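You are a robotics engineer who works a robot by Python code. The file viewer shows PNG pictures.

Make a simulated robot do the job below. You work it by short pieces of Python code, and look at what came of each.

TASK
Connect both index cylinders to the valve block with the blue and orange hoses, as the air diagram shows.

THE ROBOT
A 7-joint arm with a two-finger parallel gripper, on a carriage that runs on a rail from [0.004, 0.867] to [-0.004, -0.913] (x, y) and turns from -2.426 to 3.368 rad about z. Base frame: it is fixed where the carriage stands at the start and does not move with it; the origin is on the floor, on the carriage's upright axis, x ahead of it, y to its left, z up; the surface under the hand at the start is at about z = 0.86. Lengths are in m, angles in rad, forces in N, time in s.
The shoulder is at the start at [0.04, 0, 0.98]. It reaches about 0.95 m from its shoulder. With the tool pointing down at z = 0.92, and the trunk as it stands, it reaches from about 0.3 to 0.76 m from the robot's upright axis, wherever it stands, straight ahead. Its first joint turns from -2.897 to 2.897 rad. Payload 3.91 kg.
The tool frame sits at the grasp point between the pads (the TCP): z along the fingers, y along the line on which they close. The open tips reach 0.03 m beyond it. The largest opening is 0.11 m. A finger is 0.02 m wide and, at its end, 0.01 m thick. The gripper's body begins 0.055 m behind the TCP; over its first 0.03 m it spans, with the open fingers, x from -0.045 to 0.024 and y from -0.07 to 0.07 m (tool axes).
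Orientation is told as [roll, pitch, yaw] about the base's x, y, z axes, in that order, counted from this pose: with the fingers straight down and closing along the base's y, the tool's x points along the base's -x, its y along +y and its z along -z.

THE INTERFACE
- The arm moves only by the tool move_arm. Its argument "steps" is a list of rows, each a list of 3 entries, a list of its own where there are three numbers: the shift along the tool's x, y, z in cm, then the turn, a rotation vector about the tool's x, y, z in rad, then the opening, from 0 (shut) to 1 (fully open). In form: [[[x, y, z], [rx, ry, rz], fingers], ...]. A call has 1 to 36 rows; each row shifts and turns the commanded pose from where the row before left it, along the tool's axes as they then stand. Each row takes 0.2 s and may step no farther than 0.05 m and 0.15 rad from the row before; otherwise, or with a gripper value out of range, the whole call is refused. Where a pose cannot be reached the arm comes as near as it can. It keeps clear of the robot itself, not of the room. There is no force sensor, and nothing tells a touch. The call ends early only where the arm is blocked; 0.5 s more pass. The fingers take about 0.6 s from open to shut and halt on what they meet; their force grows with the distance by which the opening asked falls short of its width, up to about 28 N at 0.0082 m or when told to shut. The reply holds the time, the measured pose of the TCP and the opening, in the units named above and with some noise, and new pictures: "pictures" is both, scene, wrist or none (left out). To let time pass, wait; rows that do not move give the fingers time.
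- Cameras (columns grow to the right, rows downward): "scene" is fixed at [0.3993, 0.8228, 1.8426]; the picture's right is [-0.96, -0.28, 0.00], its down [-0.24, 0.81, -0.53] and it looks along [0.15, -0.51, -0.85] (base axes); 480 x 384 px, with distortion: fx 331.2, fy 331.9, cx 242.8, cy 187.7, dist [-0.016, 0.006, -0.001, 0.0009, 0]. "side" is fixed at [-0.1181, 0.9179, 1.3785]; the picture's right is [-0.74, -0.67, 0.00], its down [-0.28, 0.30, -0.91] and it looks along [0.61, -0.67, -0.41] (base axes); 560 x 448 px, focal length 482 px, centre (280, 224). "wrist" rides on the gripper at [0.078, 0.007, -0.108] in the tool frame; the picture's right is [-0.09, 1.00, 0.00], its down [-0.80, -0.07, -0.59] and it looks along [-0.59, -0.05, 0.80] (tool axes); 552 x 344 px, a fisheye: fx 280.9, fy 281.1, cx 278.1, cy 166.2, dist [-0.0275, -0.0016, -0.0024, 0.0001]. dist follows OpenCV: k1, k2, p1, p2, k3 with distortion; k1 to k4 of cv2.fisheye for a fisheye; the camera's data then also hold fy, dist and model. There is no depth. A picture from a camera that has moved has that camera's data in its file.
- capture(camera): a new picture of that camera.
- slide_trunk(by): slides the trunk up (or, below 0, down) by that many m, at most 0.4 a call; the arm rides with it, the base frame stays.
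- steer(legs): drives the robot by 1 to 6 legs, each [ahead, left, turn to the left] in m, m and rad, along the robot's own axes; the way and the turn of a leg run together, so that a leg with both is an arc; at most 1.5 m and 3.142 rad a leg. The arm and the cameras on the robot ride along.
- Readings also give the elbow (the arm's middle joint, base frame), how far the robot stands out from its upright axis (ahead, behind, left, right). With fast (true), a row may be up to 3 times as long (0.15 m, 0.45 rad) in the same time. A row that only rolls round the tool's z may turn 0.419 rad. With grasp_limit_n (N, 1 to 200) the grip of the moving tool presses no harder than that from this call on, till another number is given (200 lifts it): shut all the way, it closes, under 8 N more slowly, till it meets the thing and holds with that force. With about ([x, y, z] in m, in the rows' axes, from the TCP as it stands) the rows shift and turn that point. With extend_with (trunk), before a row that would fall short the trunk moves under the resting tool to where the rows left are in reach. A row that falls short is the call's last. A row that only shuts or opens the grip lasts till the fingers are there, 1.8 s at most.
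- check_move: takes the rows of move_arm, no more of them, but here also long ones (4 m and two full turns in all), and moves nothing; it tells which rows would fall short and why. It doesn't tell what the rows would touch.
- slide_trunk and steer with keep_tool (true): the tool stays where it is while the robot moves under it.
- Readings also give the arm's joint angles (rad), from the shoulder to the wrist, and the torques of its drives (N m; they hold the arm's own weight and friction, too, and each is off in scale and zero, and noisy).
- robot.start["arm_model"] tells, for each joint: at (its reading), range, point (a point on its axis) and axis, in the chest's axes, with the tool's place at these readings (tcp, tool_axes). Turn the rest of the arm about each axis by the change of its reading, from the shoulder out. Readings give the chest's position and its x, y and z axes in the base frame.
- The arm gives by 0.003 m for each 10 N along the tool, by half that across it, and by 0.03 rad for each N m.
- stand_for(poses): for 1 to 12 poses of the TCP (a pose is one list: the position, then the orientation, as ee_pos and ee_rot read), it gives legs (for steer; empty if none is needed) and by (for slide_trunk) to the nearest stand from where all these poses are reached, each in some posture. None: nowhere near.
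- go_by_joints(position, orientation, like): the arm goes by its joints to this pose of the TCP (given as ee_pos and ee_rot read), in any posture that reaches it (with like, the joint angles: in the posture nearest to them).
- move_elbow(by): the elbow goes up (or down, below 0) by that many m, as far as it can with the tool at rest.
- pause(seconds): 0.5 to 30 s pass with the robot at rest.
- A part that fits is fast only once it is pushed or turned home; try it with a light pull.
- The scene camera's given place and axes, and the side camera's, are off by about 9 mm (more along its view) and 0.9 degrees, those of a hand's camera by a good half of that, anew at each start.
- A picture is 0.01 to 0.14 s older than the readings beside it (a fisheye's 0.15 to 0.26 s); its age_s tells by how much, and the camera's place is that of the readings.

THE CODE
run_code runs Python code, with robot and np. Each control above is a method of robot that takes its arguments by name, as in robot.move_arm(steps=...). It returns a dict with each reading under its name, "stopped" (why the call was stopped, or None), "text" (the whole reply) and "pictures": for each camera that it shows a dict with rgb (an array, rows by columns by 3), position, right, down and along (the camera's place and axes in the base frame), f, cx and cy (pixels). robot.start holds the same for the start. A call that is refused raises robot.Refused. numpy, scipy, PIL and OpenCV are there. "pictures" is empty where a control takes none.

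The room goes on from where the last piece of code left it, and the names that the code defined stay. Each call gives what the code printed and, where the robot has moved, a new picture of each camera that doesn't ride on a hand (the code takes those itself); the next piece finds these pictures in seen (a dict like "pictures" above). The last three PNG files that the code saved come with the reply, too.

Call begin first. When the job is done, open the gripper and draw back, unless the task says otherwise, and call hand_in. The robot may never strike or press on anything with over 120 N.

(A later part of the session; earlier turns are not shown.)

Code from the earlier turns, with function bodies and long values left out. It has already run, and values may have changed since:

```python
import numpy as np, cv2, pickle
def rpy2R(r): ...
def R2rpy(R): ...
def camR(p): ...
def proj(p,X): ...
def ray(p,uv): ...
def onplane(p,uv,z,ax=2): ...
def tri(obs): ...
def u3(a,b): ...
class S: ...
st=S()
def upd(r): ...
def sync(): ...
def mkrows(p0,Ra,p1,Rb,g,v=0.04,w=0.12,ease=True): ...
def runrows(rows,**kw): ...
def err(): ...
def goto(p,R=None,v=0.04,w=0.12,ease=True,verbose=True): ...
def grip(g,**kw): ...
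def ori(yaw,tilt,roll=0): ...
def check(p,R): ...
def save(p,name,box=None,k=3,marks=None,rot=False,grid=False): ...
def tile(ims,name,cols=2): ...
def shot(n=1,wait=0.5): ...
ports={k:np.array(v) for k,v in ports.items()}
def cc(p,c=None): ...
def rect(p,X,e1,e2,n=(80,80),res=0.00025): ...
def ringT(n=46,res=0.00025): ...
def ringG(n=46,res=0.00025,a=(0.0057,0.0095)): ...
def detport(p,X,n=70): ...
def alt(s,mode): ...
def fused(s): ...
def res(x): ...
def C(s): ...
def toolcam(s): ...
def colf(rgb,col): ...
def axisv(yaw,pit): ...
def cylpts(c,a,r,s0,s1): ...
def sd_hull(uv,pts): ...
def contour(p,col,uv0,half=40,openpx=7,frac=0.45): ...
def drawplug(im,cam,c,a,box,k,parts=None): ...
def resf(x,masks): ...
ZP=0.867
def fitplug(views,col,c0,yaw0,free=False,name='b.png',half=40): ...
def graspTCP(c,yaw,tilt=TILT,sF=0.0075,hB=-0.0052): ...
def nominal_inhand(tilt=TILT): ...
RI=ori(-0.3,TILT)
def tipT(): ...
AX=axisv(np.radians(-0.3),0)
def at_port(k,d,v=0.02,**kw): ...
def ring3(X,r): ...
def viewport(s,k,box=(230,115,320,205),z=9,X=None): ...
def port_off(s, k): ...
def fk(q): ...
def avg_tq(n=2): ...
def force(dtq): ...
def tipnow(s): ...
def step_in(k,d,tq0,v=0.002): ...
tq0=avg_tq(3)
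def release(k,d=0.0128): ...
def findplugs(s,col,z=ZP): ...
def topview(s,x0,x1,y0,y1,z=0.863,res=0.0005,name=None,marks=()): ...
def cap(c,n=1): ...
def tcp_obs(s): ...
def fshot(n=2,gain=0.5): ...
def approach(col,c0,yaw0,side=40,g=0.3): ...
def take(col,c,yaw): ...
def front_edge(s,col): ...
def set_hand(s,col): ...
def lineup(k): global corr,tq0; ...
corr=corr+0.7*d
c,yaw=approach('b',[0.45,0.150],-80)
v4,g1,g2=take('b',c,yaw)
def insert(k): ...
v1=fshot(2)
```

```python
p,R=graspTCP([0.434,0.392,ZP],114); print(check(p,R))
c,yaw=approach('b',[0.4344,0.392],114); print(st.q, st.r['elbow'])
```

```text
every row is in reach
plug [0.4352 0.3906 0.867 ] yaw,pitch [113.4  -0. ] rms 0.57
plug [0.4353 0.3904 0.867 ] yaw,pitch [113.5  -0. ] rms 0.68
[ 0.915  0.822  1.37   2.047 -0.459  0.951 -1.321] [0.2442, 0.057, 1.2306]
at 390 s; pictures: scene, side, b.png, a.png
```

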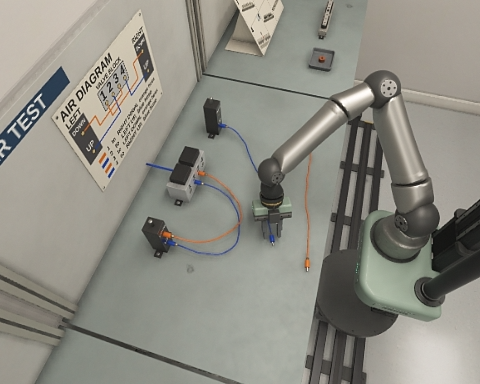

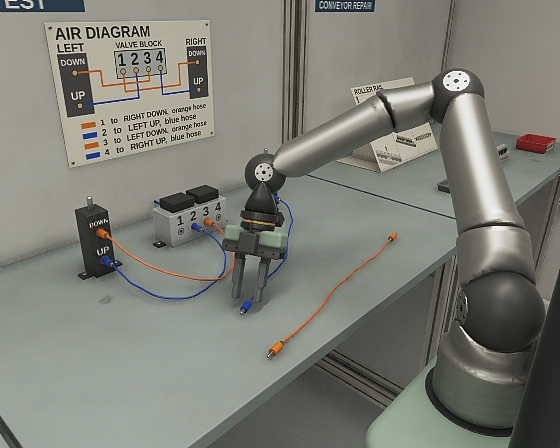

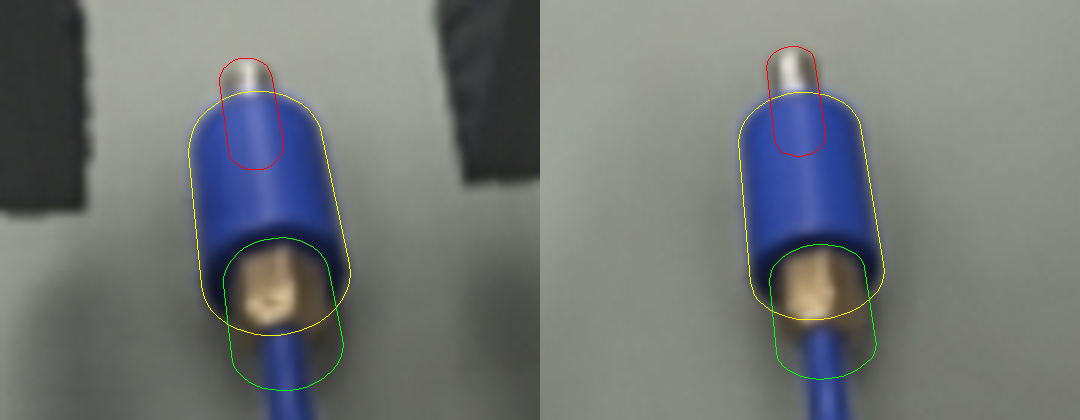

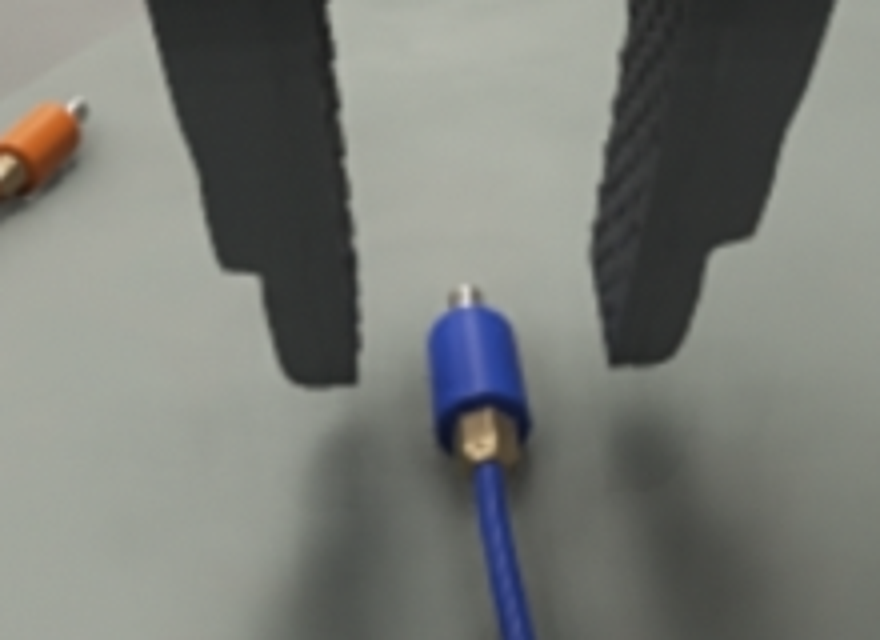

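```python
v4,g1,g2=take('b',c,yaw)
set_hand(g2,'b')
goto([0.48,0.32,0.96],ori(55,25),v=0.02,w=0.08)
goto([0.55,0.23,0.96],ori(10,25),v=0.02,w=0.08)
goto([0.63,0.197,0.935],RI,v=0.015,w=0.08)
e=lineup('p4')
```

```text
at [0.4406 0.3775 0.8917] rpy [ -0.2 -24.8 113.3] err mm [-0.4  0.1 -1.5] deg [-0.17 -0.24 -0.26] gap 0.0326
gap 0.0128
at [0.4402 0.378  0.9288] rpy [ -0.2 -24.8 113.3] err mm [-0.2  0.5  1.1] deg [-0.17 -0.24 -0.26] gap 0.0128
front edge offset mm 0.1
at [0.4792 0.3186 0.9595] rpy [ -0.3 -25.   55.1] err mm [-0.8 -1.4 -0.5] deg [-0.15 -0.28 -0.08] gap 0.0128
at [0.5503 0.2299 0.9603] rpy [ -0.2 -24.8   9.9] err mm [ 0.3 -0.1  0.3] deg [-0.19  0.16 -0.16] gap 0.0128
at [0.6303 0.1964 0.9336] rpy [ -0.1 -25.4  -0.3] err mm [ 0.3 -0.6 -1.4] deg [-0.05 -0.38 -0.01] gap 0.0128
p4 seen-pred mm [ 0.02 -0.39] port-tip lateral mm [ 0.01  1.6  -0.49] dist 35.7 rms 5.0
p4 seen-pred mm [-0.04 -0.47] port-tip lateral mm [0.   0.33 0.  ] dist 14.0 rms 5.0
p4 seen-pred mm [-0.68 -0.75] port-tip lateral mm [0.01 1.15 0.46] dist 6.7 rms 3.7
at 412 s; pictures: scene, side, a.png, c.png
```

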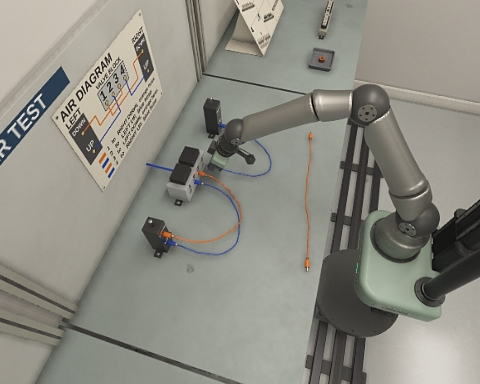

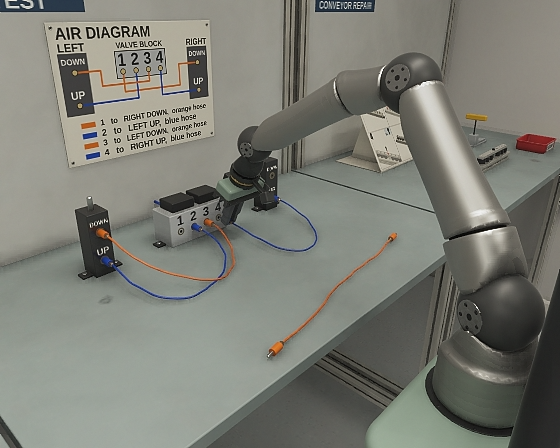

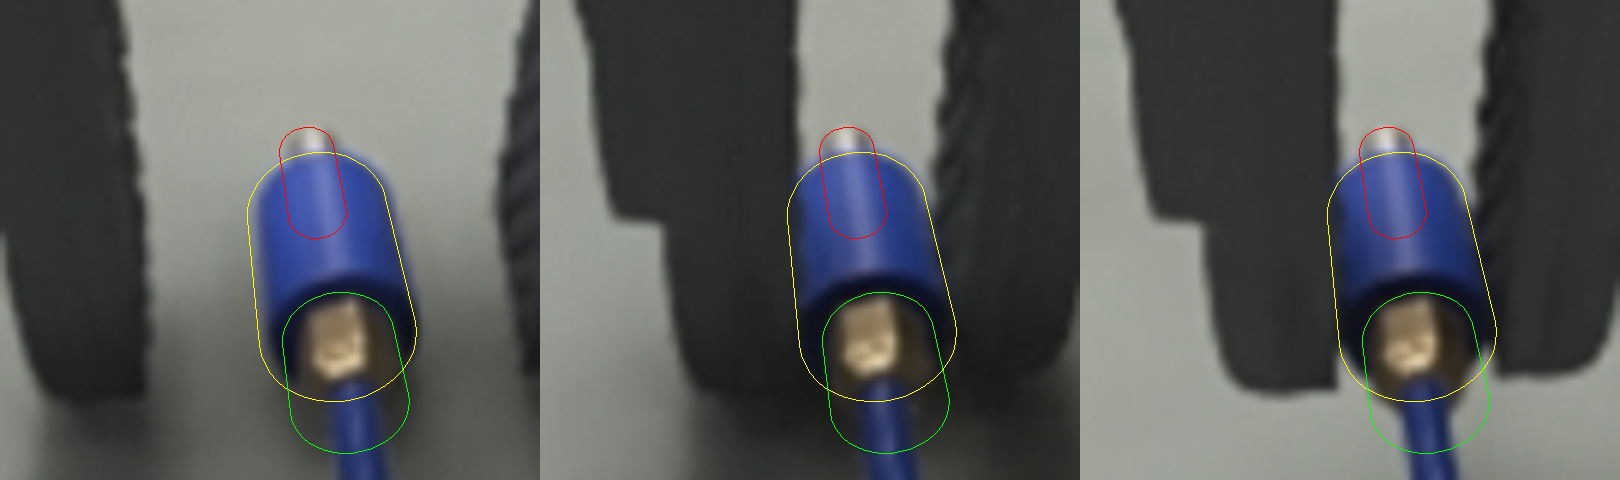

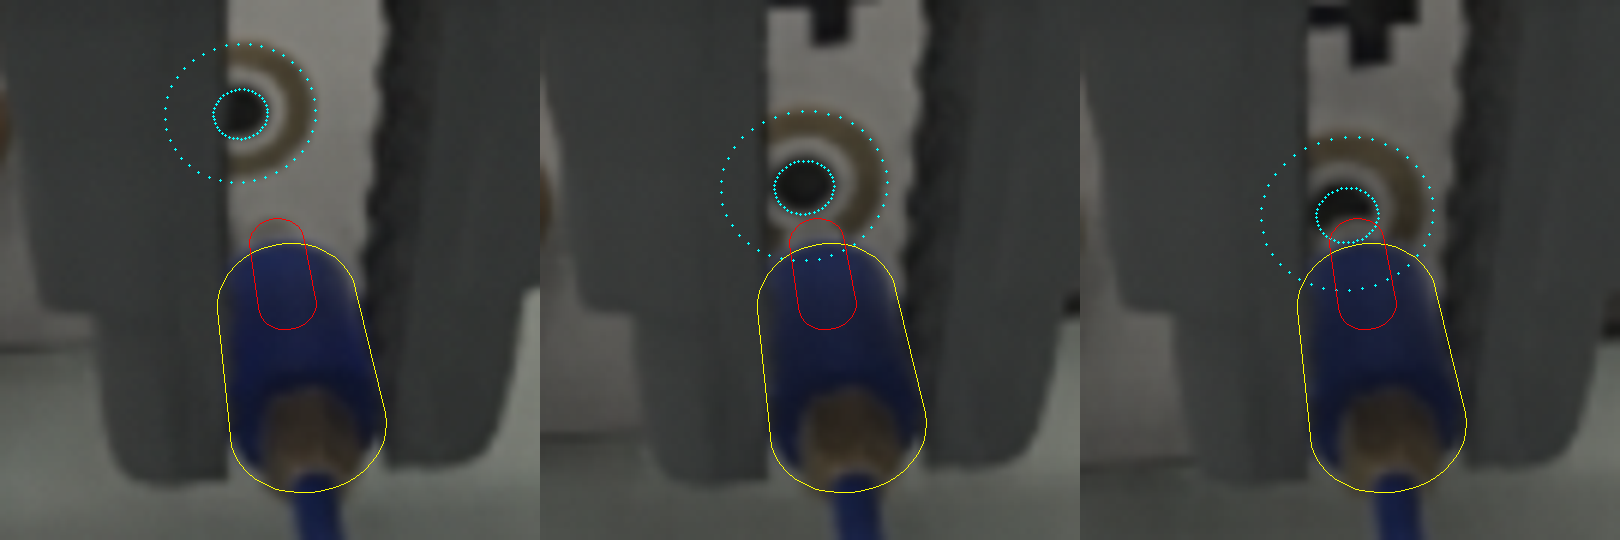

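```python
def recheck(k):
    global corr
    at_port(k,-0.006,v=0.004,verbose=False); s=shot(3); d=port_off(s,k); corr=corr+0.6*d; return np.linalg.norm(d)<0.0012
if recheck('p4'): ok,dep=insert('p4')
```

```text
p4 seen-pred mm [-0.91 -0.46] port-tip lateral mm [-0.   -0.02  0.49] dist 5.9 rms 4.2
d  -3.0 tip-port [-3.3  0.2  1.9] F [-0.1  0.1 -0.2] rot [-0.21 -0.04 -0.08] gap 0.0128 fk [730.2 -62.3 -83.4]
d   1.0 tip-port [1.5 1.2 1.1] F [0.9 1.  1. ] rot [-0.21  0.13  0.03] gap 0.0128 fk [734.5 -61.7 -84. ]
d   4.0 tip-port [ 2.1 -0.6  1. ] F [3.4 1.5 1.7] rot [-0.15  0.42 -0.17] gap 0.0128 fk [736.2 -63.2 -84.5]
d   7.0 tip-port [6.  0.5 0.4] F [3.5 0.8 1.6] rot [-0.15  0.42 -0.06] gap 0.0128 fk [739.9 -61.3 -84.7]
d  10.0 tip-port [7.5 0.7 0.3] F [8.7 0.3 0.9] rot [-0.21  0.59 -0.08] gap 0.0128 fk [741.  -61.7 -84.9]
d  13.0 tip-port [8.9 0.3 0.7] F [13.5  1.1 -0.3] rot [-0.15  0.76 -0.12] gap 0.0128 fk [742.8 -61.4 -84.9]
d  16.0 tip-port [12.7  0.  -0.1] F [10.8 -0.3  0.6] rot [-0.2   0.76 -0.02] gap 0.0128 fk [746.8 -62.1 -84.8]
d  18.0 tip-port [12.  -0.5 -0.1] F [14.8 -0.8  1.2] rot [-0.1   1.11  0.08] gap 0.0128 fk [746.8 -62.  -85. ]
d  20.0 tip-port [12.5  0.3  0.8] F [20.6 -0.3  0.3] rot [-0.15  1.28 -0.  ] gap 0.0128 fk [747.1 -62.2 -86.1]
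d  14.6 tip-port [11.9  0.5  0.5] F [5.9 1.3 2.2] rot [-0.21  0.54 -0.14] gap 0.0128 fk [746.7 -62.2 -84. ]
d  11.6 tip-port [13.1 -0.2  0.2] F [0.9 0.2 3. ] rot [-0.21  0.19 -0.14] gap 0.0128 fk [745.9 -61.3 -85.3]
d   9.6 tip-port [12.6  0.5 -0. ] F [-5.5  1.1  3.7] rot [-0.21 -0.09 -0.14] gap 0.0128 fk [746.1 -61.2 -83.3]
d   8.6 tip-port [12.  -0.2  0. ] F [-7.7  0.8  3.8] rot [-0.16 -0.32 -0.17] gap 0.0128 fk [746.  -61.9 -83.4]
d  12.6 tip-port [12.3 -0.1 -0.5] F [0.9 0.2 2.4] rot [-0.16  0.13 -0.06] gap 0.0128 fk [746.3 -62.5 -84.1]
at 436 s; pictures: scene, side, a.png
```

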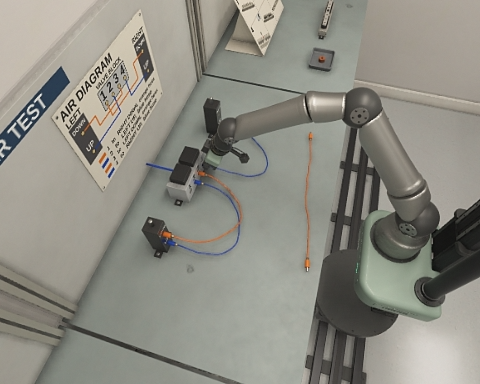

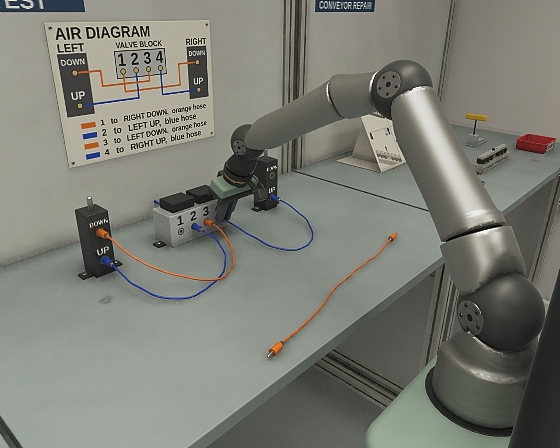

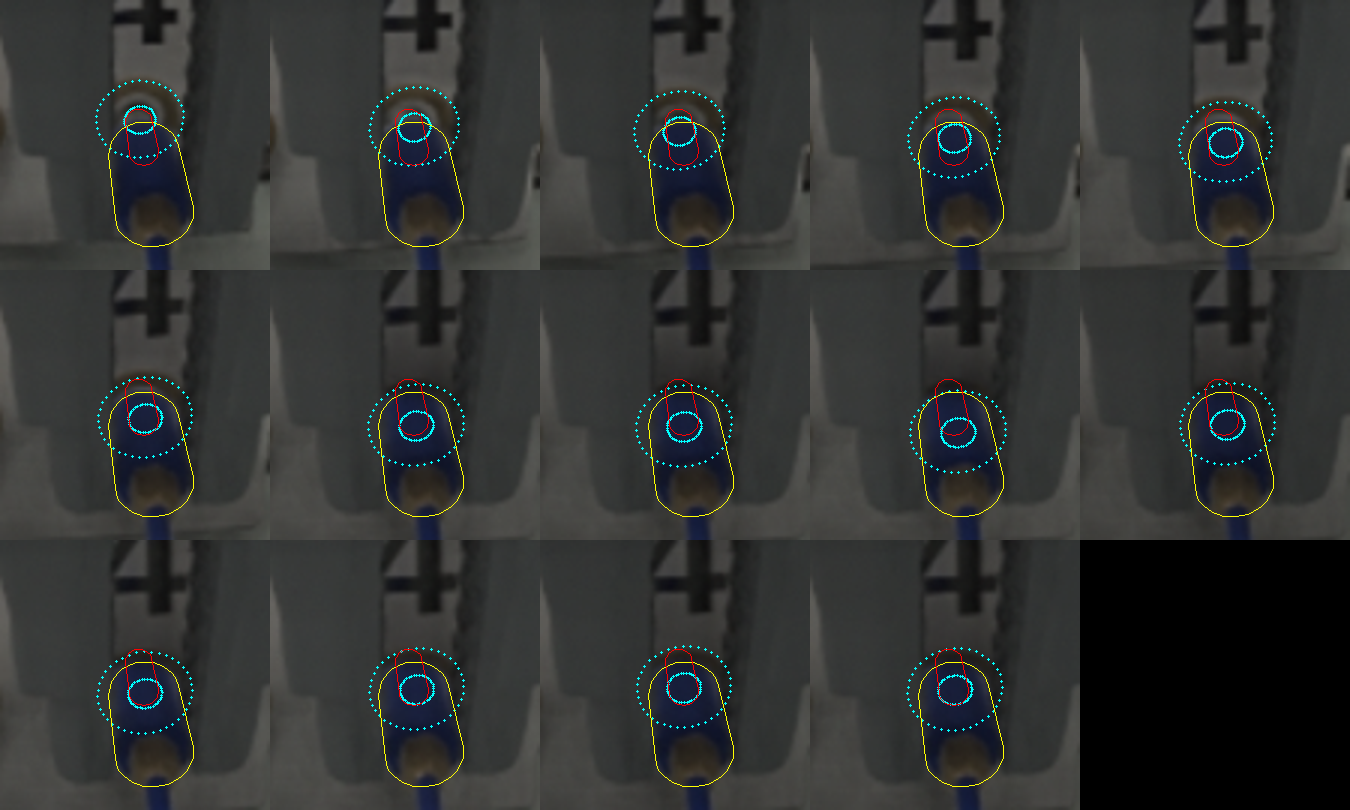

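```python
release('p4',0.0122)
goto([0.60,0.17,1.0],ori(0,25)); s=fshot(2); save(s,'c.png',k=2,rot=True)
goto([0.40,-0.03,0.98],ori(-80,25),verbose=False); v1=fshot(1); f=findplugs(v1,'o'); print(f)
c0=min(f,key=lambda X:np.linalg.norm(X[:2]-[0.39,-0.06]))
c,yaw=approach('o',c0,-80)
```

```text
at [0.6888 0.1973 0.9668] rpy [ -0.1 -25.3  -0.3] err mm [ 0.6 -0.6  0.5] deg [-0.05 -0.27 -0.01] gap 0.0247
at [0.5991 0.1691 1.0014] rpy [ -0.1 -25.4  -0.3] err mm [-0.9 -0.9  1.4] deg [-0.05 -0.38 -0.31] gap 0.0247
[array([ 0.3913, -0.0608,  0.867 ]), array([ 0.4157, -0.5577,  0.867 ])]
plug [ 0.3916 -0.0604  0.867 ] yaw,pitch [-81.3  -0. ] rms 0.38
plug [ 0.3917 -0.0602  0.867 ] yaw,pitch [-80.8  -0. ] rms 0.51
at 450 s; pictures: scene, side, c.png, b.png, a.png
```

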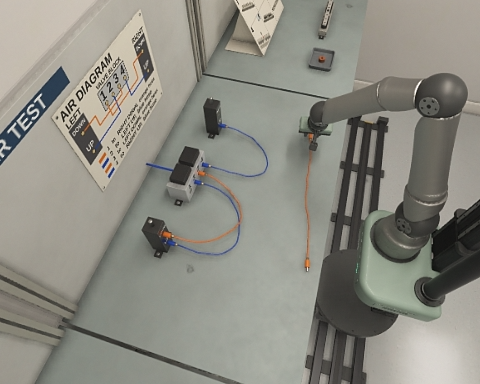

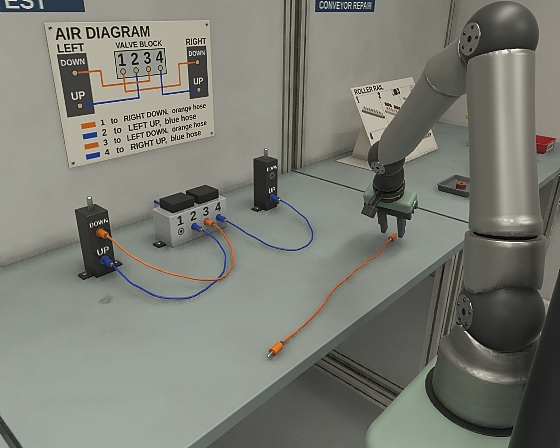

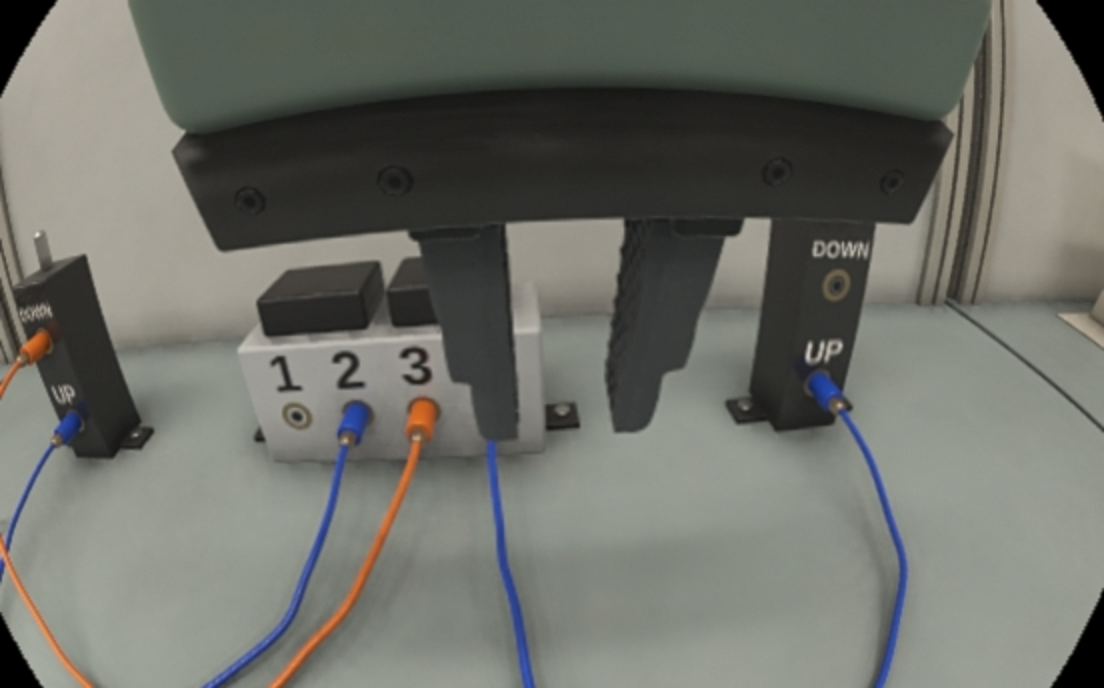

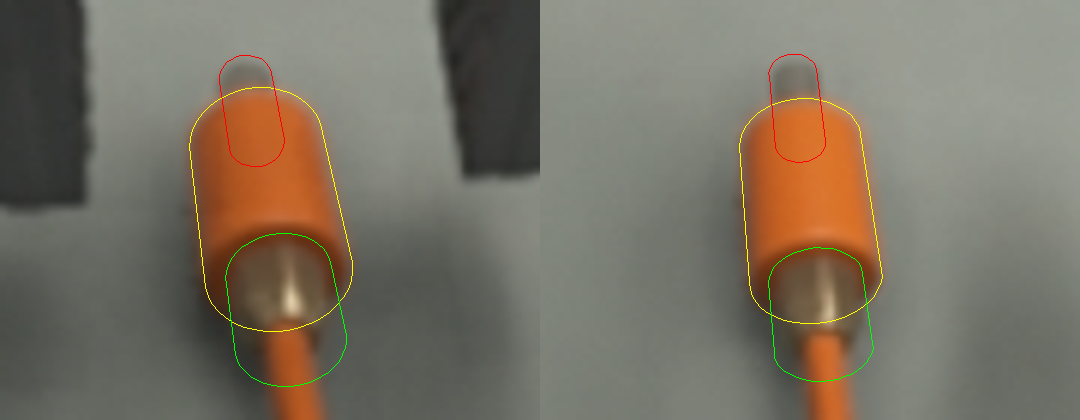

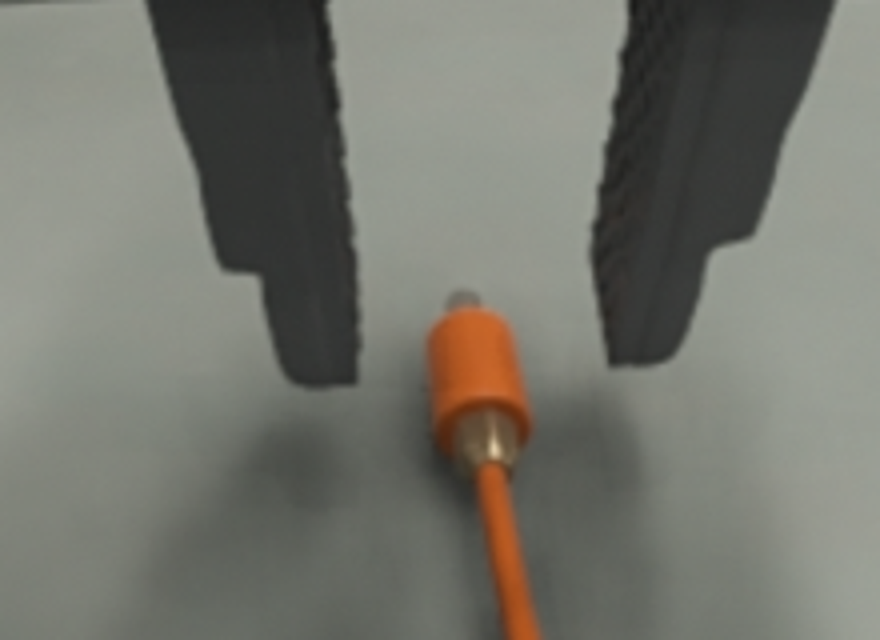

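```python
v4,g1,g2=take('o',c,yaw)
set_hand(g2,'o')
goto([0.49,-0.03,1.0],ori(-50,25),v=0.015,w=0.08)
goto([0.63,0.004,0.995],RI,v=0.015,w=0.08)
e=lineup('RD')
```

```text
at [ 0.3886 -0.0464  0.8943] rpy [  0.3 -25.3 -81.1] err mm [-0.9 -0.2  1.1] deg [-0.27 -0.36 -0.14] gap 0.0327
gap 0.0129
at [ 0.3888 -0.0464  0.9274] rpy [  0.3 -25.3 -80.9] err mm [-0.2  0.1 -1.4] deg [-0.28 -0.31  0.07] gap 0.0129
front edge offset mm -0.43
at [ 0.4903 -0.0294  0.9997] rpy [ -0.1 -25.2 -49.9] err mm [ 0.3  0.6 -0.3] deg [-0.15 -0.06  0.07] gap 0.0129
at [0.6303 0.0041 0.9954] rpy [ -0.1 -25.   -0.6] err mm [0.3 0.1 0.4] deg [-0.05  0.02 -0.3 ] gap 0.0129
RD seen-pred mm [-0.42 -1.28] port-tip lateral mm [0.   0.86 0.6 ] dist 34.9 rms 4.4
RD seen-pred mm [-0.83 -0.32] port-tip lateral mm [0.01 1.91 0.92] dist 14.2 rms 4.4
RD seen-pred mm [ 0.03 -0.86] port-tip lateral mm [-0.   -0.71  0.59] dist 6.1 rms 5.0
at 469 s; pictures: scene, side, a.png, c.png
```

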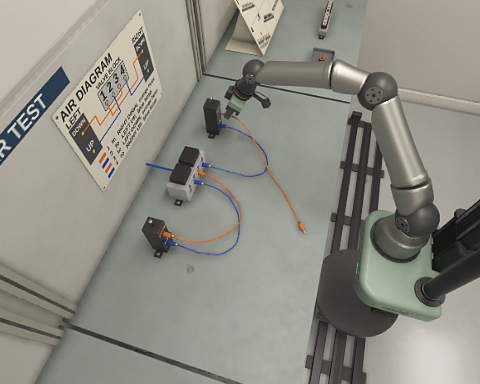

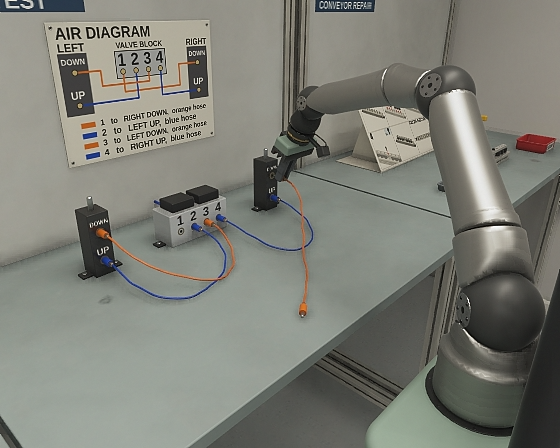

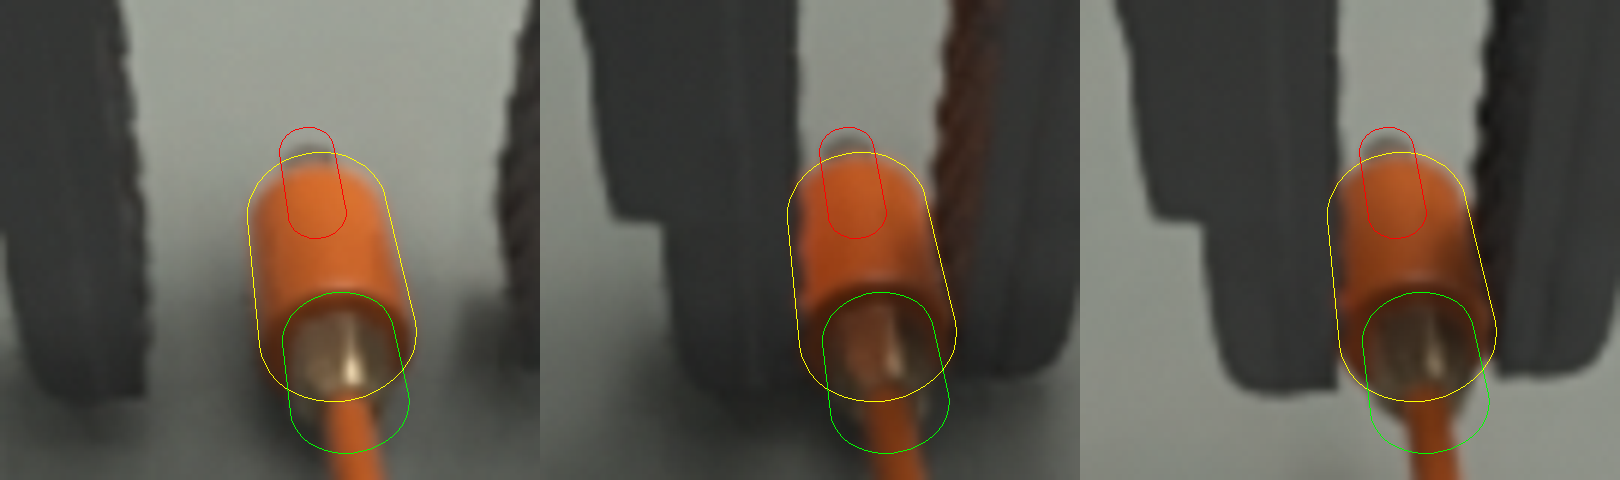

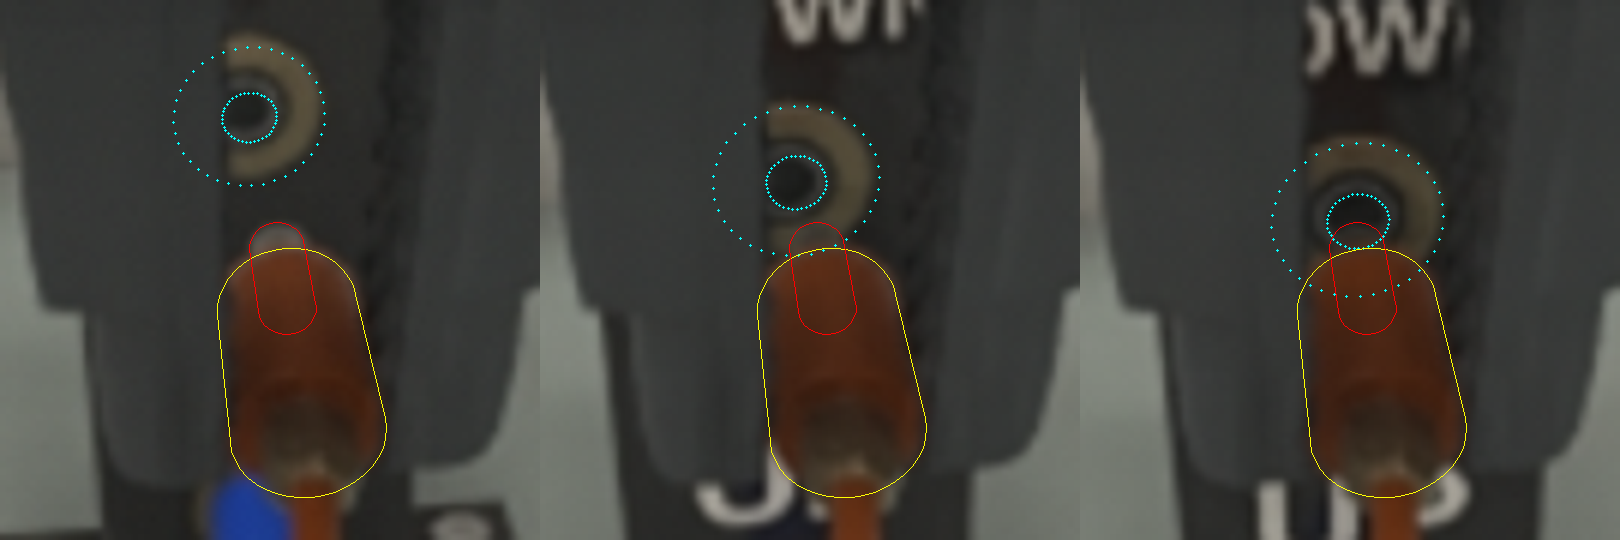

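```python
if recheck('RD'): ok,dep=insert('RD')
```

```text
RD seen-pred mm [-0.79 -0.59] port-tip lateral mm [-0.   -0.07 -0.19] dist 5.1 rms 4.5
d  -3.0 tip-port [-2.5 -0.1  2. ] F [-0.2  0.  -0.1] rot [-0.16  0.02 -0.46] gap 0.0129 fk [ 729.5 -256.4  -20.7]
d   1.0 tip-port [2.3 0.5 0.4] F [-0.4 -0.2  0.8] rot [-0.05  0.02 -0.35] gap 0.0129 fk [ 733.6 -255.9  -21.5]
d   4.0 tip-port [4.9 0.5 0. ] F [ 2.5 -1.1  1.8] rot [-0.05  0.25 -0.3 ] gap 0.0129 fk [ 736.3 -255.2  -22.2]
d   7.0 tip-port [ 7.6 -0.3  0.2] F [ 3.5 -0.3  1.4] rot [-0.05  0.36 -0.41] gap 0.0129 fk [ 738.8 -256.1  -22.6]
d  10.0 tip-port [ 8.3 -0.3  0.3] F [ 7.4 -1.7  1.8] rot [ 0.11  0.59 -0.45] gap 0.0129 fk [ 740.6 -255.2  -23.1]
d  13.0 tip-port [10.   0.6  0.4] F [11.3 -1.1  2.4] rot [ 0.01  0.71 -0.33] gap 0.0129 fk [ 742.3 -255.5  -22.6]
d  16.0 tip-port [12.5  0.4 -0.1] F [10.4 -1.8  1.9] rot [ 0.01  0.71 -0.22] gap 0.0129 fk [ 745.3 -255.3  -22.5]
d  18.0 tip-port [13.7  0.1  0.2] F [15.3 -2.3  1.1] rot [ 0.06  0.99 -0.25] gap 0.0129 fk [ 746.7 -255.4  -22.9]
d  20.0 tip-port [13.3 -0.2  0.7] F [20.3 -1.6  1.5] rot [ 0.06  1.16 -0.19] gap 0.0129 fk [ 747.4 -255.3  -23.8]
d  14.7 tip-port [13.6  0.6 -0. ] F [ 6.6 -1.7  2.6] rot [ 0.05  0.36 -0.13] gap 0.0129 fk [ 746.4 -255.1  -21.9]
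d  11.7 tip-port [13.5  0.1 -0. ] F [-2.7 -0.5  2.7] rot [-0.16 -0.15 -0.23] gap 0.0129 fk [ 745.7 -255.5  -21.9]
d   9.7 tip-port [14.   0.7  0. ] F [-8.5  0.1  2.9] rot [-0.06 -0.5  -0.35] gap 0.0129 fk [ 745.7 -255.4  -21.2]
d  12.7 tip-port [14.   0.1  0.7] F [-2.5 -0.7  3.6] rot [-0.05  0.02 -0.24] gap 0.0129 fk [ 745.7 -256.3  -21.4]
at 492 s; pictures: scene, side, a.png
```

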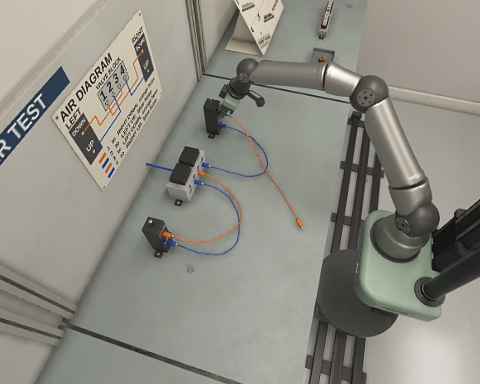

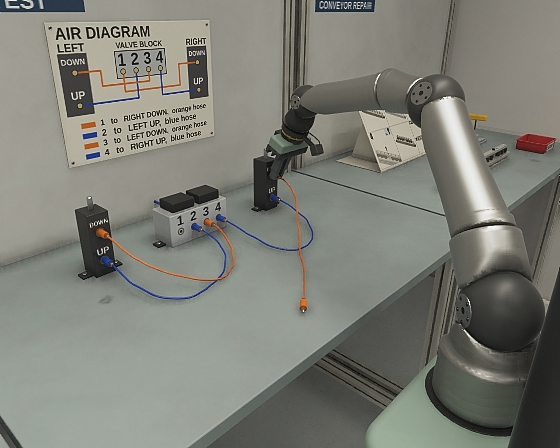

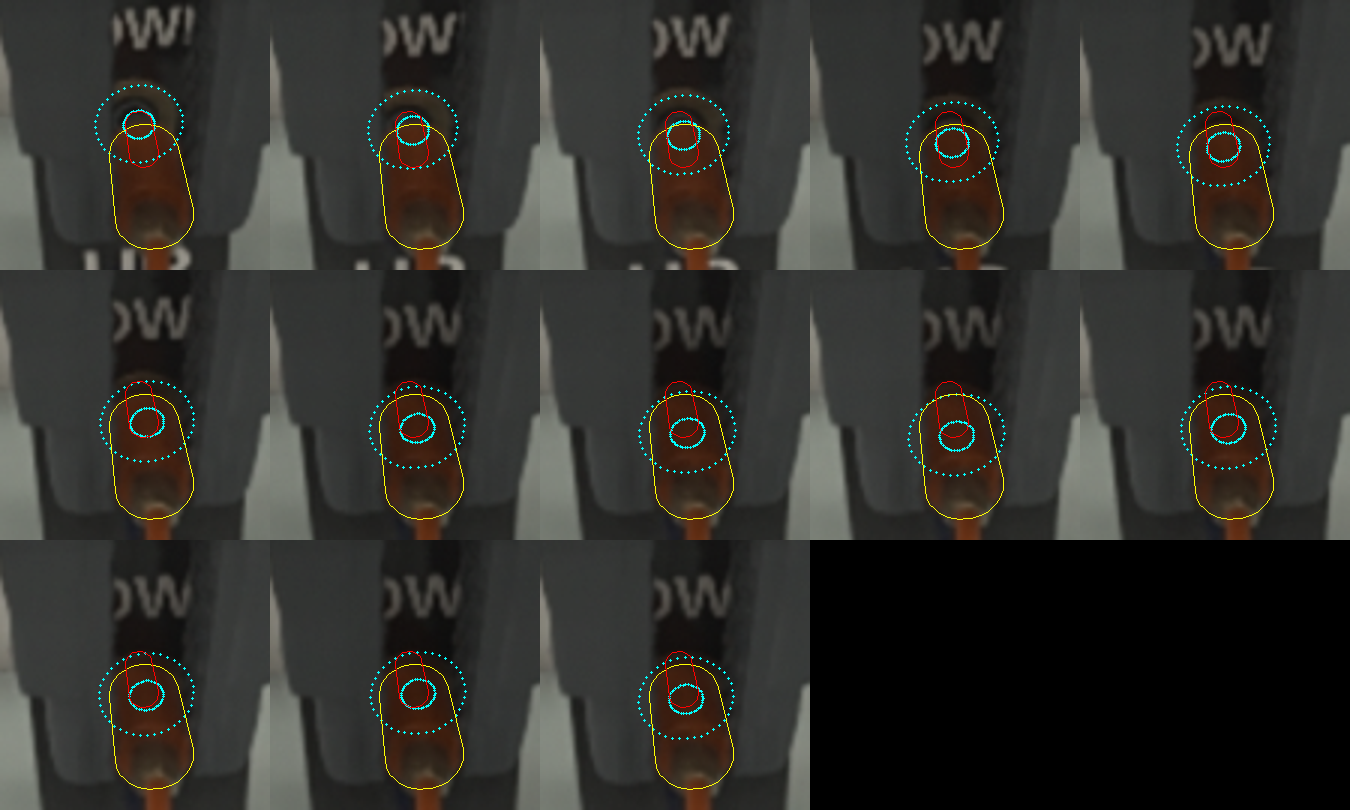

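```python
release('RD',0.0132)
goto([0.60,0.08,1.05],ori(0,25),verbose=False)
grip(0.8)
goto([0.47,0.24,1.02],ori(60,20),verbose=False)
print(check([0.41,0.28,0.99],ori(125,20)))
goto([0.41,0.28,0.99],ori(125,20)); v1=fshot(2); print(findplugs(v1,'o'),st.q)
topview(v1,0.26,0.50,0.20,0.44,res=0.0003,name='a.png')
```

```text
at [0.6903 0.0035 1.0297] rpy [ -0.1 -25.   -0.5] err mm [ 2.2 -1.3 -0.8] deg [-0.05  0.02 -0.24] gap 0.0248
every row is in reach
at [0.4108 0.2798 0.988 ] rpy [ -0.2 -19.6 124.8] err mm [ 0.8 -0.2 -2. ] deg [-0.24 -0.36 -0.27] gap 0.0886
[array([0.359 , 0.3146, 0.867 ]), array([0.797 , 0.7149, 0.867 ])] [ 1.26   0.625  1.541  2.025 -0.316  1.222 -1.737]
at 503 s; pictures: scene, side, a.png
```

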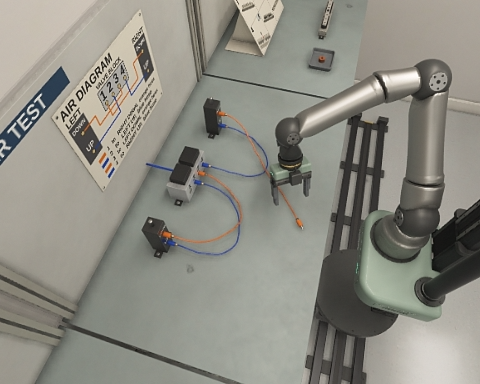

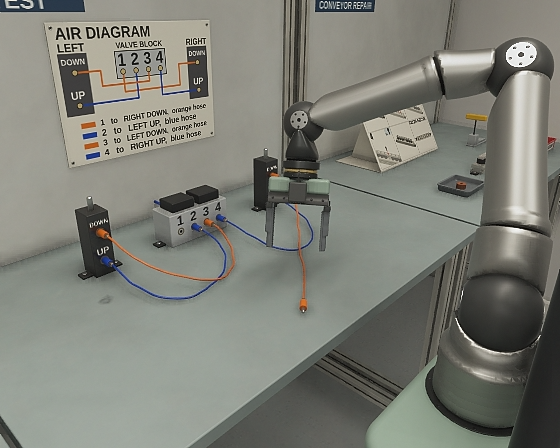

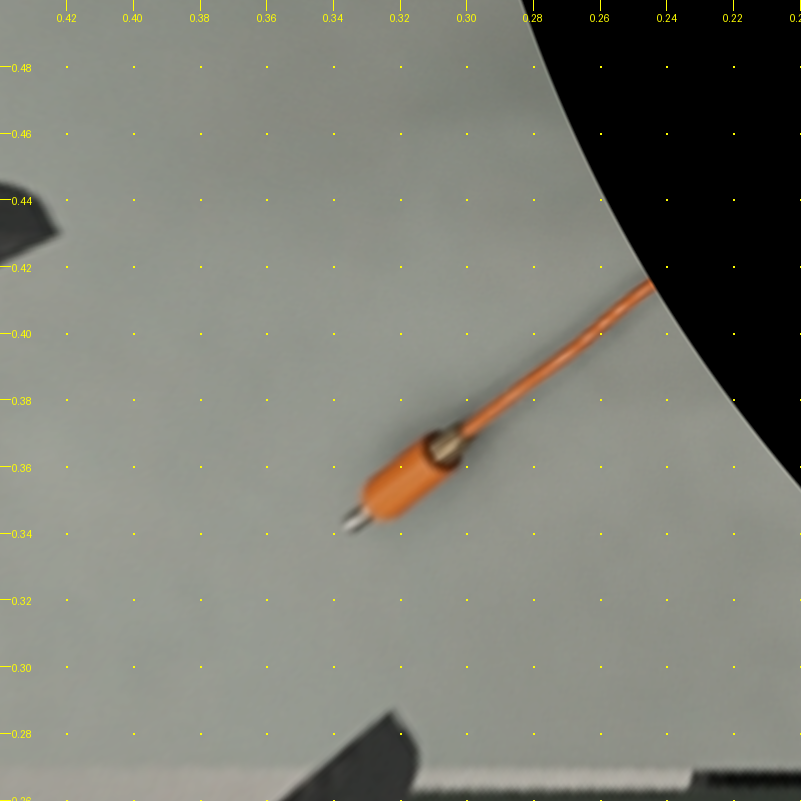

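```python
p,R=graspTCP([0.359,0.3146,ZP],128); t=check(p,R); print(t)
if 'every row' in t:
    c,yaw=approach('o',[0.359,0.3146],128); print(st.q, st.r['elbow'])
```

```text
every row is in reach
plug [0.3603 0.3135 0.867 ] yaw,pitch [129.1  -0. ] rms 0.42
plug [0.3607 0.3129 0.867 ] yaw,pitch [129.2  -0. ] rms 0.61
[ 1.183  0.73   1.428  2.211 -0.375  1.04  -1.747] [0.1734, 0.0337, 1.2611]
at 509 s; pictures: scene, side, b.png, a.png
```

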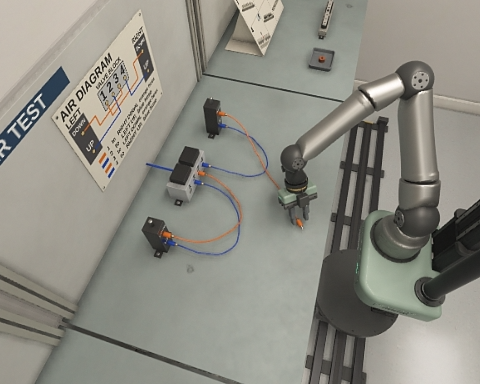

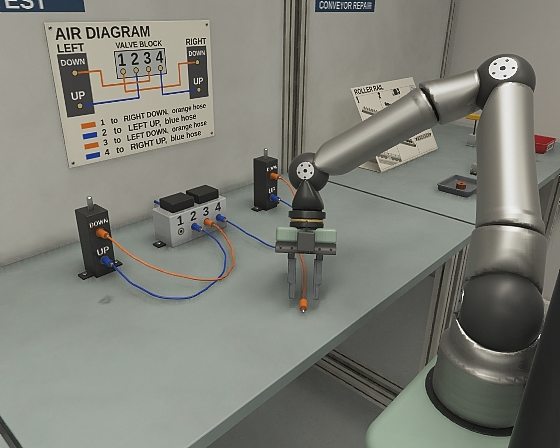

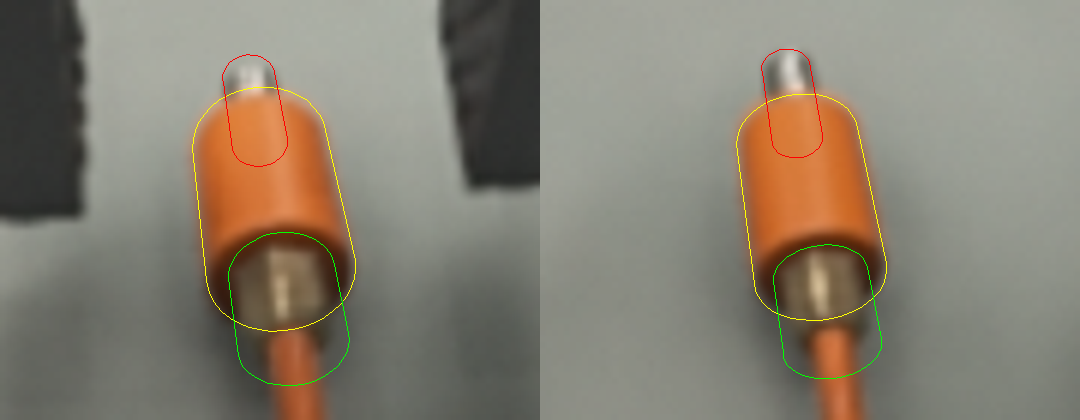

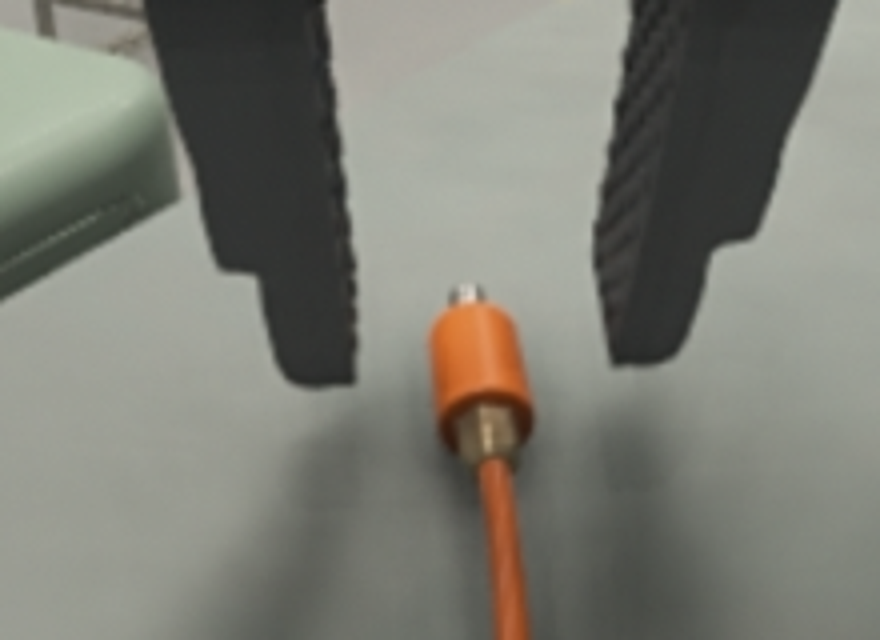

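```python
v4,g1,g2=take('o',c,yaw)
set_hand(g2,'o')
goto([0.45,0.31,0.98],ori(80,25),v=0.02,w=0.08)
goto([0.55,0.315,0.99],ori(30,25),v=0.02,w=0.08)
goto([0.645,0.315,0.96],RI,v=0.015,w=0.08)
s=fshot(2); save(s,'b.png',k=2,rot=True)
```

```text
at [0.37   0.3014 0.8935] rpy [ -0.1 -25.  129.1] err mm [ 0.3 -0.4  0.3] deg [ 0.06 -0.02 -0.06] gap 0.0331
gap 0.0127
at [0.3713 0.3033 0.9295] rpy [  0.1 -25.  129. ] err mm [1.7 1.4 1. ] deg [-0.    0.06 -0.12] gap 0.0127
front edge offset mm -0.6
at [0.4497 0.3087 0.9793] rpy [ -0.3 -25.   80.2] err mm [-0.3 -1.3 -0.7] deg [-0.02 -0.31  0.07] gap 0.0127
at [0.5494 0.3137 0.9884] rpy [ -0.3 -25.3  30. ] err mm [-0.6 -1.3 -1.6] deg [-0.09 -0.36 -0.1 ] gap 0.0127
at [0.644  0.3145 0.9612] rpy [ -0.1 -25.1  -0.5] err mm [-1.  -0.5  1.2] deg [-0.1  -0.09 -0.26] gap 0.0127
at 525 s; pictures: scene, side, a.png, b.png
```

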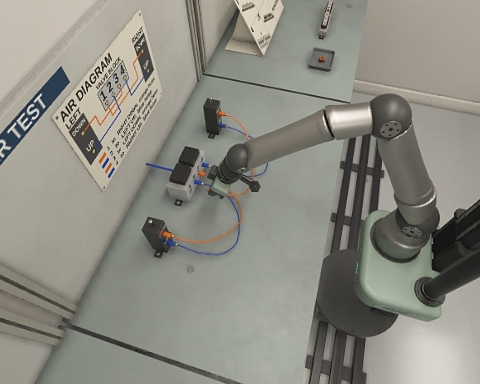

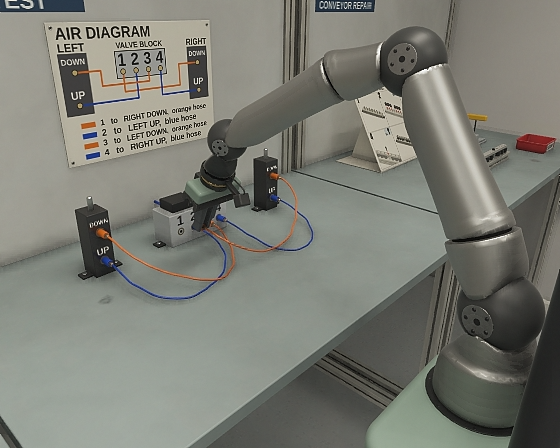

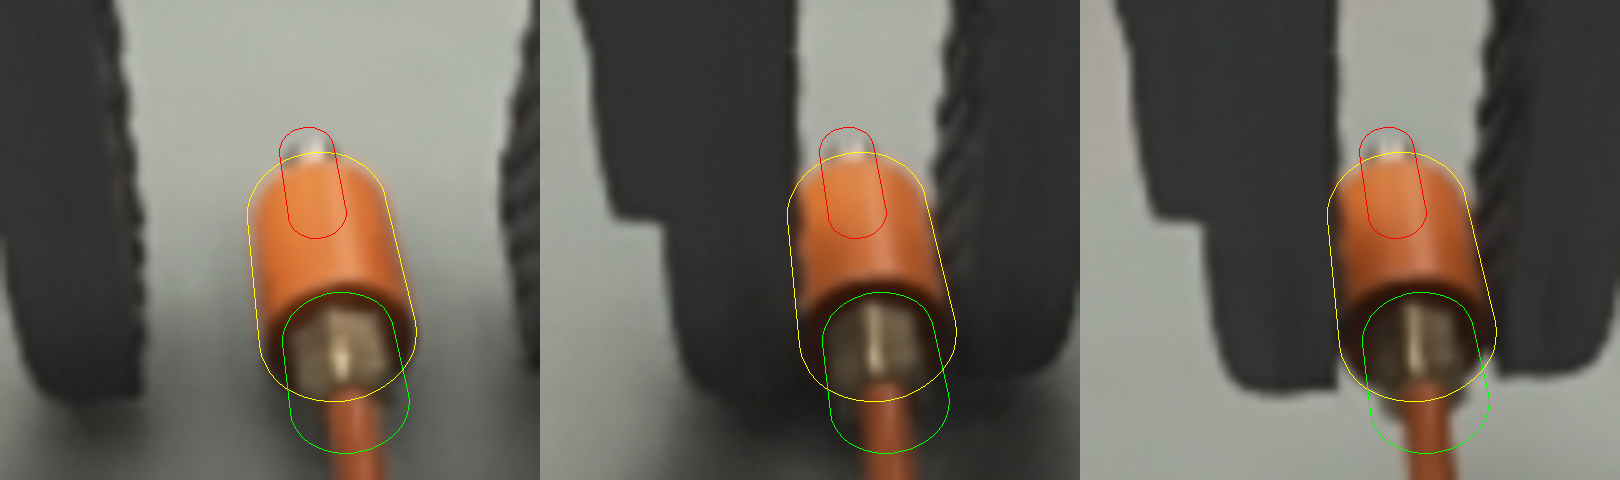

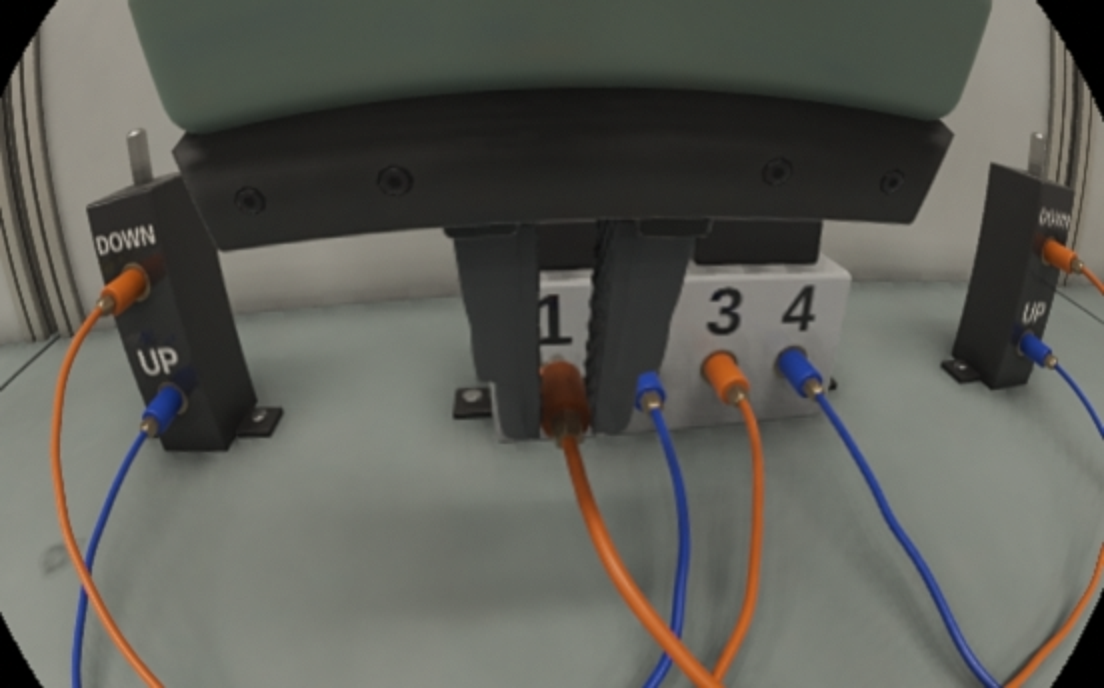

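```python
e=lineup('p1')
if recheck('p1'): ok,dep=insert('p1')
```

```text
p1 seen-pred mm [ 0.59 -0.68] port-tip lateral mm [0.01 1.51 0.53] dist 34.4 rms 5.0
p1 seen-pred mm [ 0.23 -0.42] port-tip lateral mm [0.  0.4 0.4] dist 14.0 rms 4.8
p1 seen-pred mm [ 0.24 -1.18] port-tip lateral mm [-0.   -0.75  0.73] dist 6.2 rms 3.9
p1 seen-pred mm [ 0.37 -0.77] port-tip lateral mm [ 0.    0.28 -0.47] dist 6.0 rms 4.0
d  -3.0 tip-port [-3.7  0.4  1. ] F [-0.4  0.2  0.2] rot [-0.16  0.02 -0.23] gap 0.0127 fk [731.1  52.7 -85.7]
d   1.0 tip-port [ 0.5 -0.1  0.2] F [ 0.1 -0.1  0.2] rot [-0.16  0.02 -0.23] gap 0.0127 fk [734.7  51.6 -85.4]
d   4.0 tip-port [2.8 0.2 0.9] F [ 2.6  0.9 -0.2] rot [-0.15  0.19 -0.29] gap 0.0127 fk [737.6  52.1 -84.7]
d   7.0 tip-port [5.1 0.4 1. ] F [ 3.4 -0.2 -0.5] rot [-0.15  0.19 -0.29] gap 0.0127 fk [739.4  51.3 -85.2]
d  10.0 tip-port [ 7.  -0.2  0.8] F [ 6.6 -0.1 -0.4] rot [-0.05  0.36 -0.13] gap 0.0127 fk [741.9  52.6 -84.7]
d  13.0 tip-port [9.  0.1 0.5] F [12.  -0.4 -0.4] rot [-0.1   0.54 -0.15] gap 0.0127 fk [743.3  51.8 -85.6]
d  16.0 tip-port [12.6  0.6  0.9] F [10.2  0.1 -0.4] rot [-0.1   0.54 -0.26] gap 0.0127 fk [747.3  52.6 -84.6]
d  18.0 tip-port [13.3 -0.2  0.7] F [14.  -0.4 -1. ] rot [-0.1   0.76 -0.21] gap 0.0127 fk [748.6  50.6 -85. ]
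d  20.0 tip-port [13.3  0.5  0.8] F [20.3  0.9 -1.2] rot [-0.15  0.99 -0.17] gap 0.0127 fk [748.4  51.9 -85. ]
d  14.7 tip-port [14.   0.1  0.7] F [5.2 1.7 1.4] rot [-0.1   0.36 -0.32] gap 0.0127 fk [747.   51.5 -85.7]
d  11.7 tip-port [12.5 -0.6  0.8] F [-2.8  1.5  2.7] rot [-0.1  -0.15 -0.26] gap 0.0127 fk [747.1  52.  -84.2]
d   9.7 tip-port [13.3 -0.1  0.8] F [-8.1  0.6  3.6] rot [-0.16 -0.38 -0.29] gap 0.0127 fk [746.5  52.5 -84.5]
d  12.7 tip-port [13.  -0.1  0.6] F [0.6 0.3 2.5] rot [-0.1   0.08 -0.26] gap 0.0127 fk [746.8  51.8 -85.1]
at 554 s; pictures: scene, side, c.png, a.png
```

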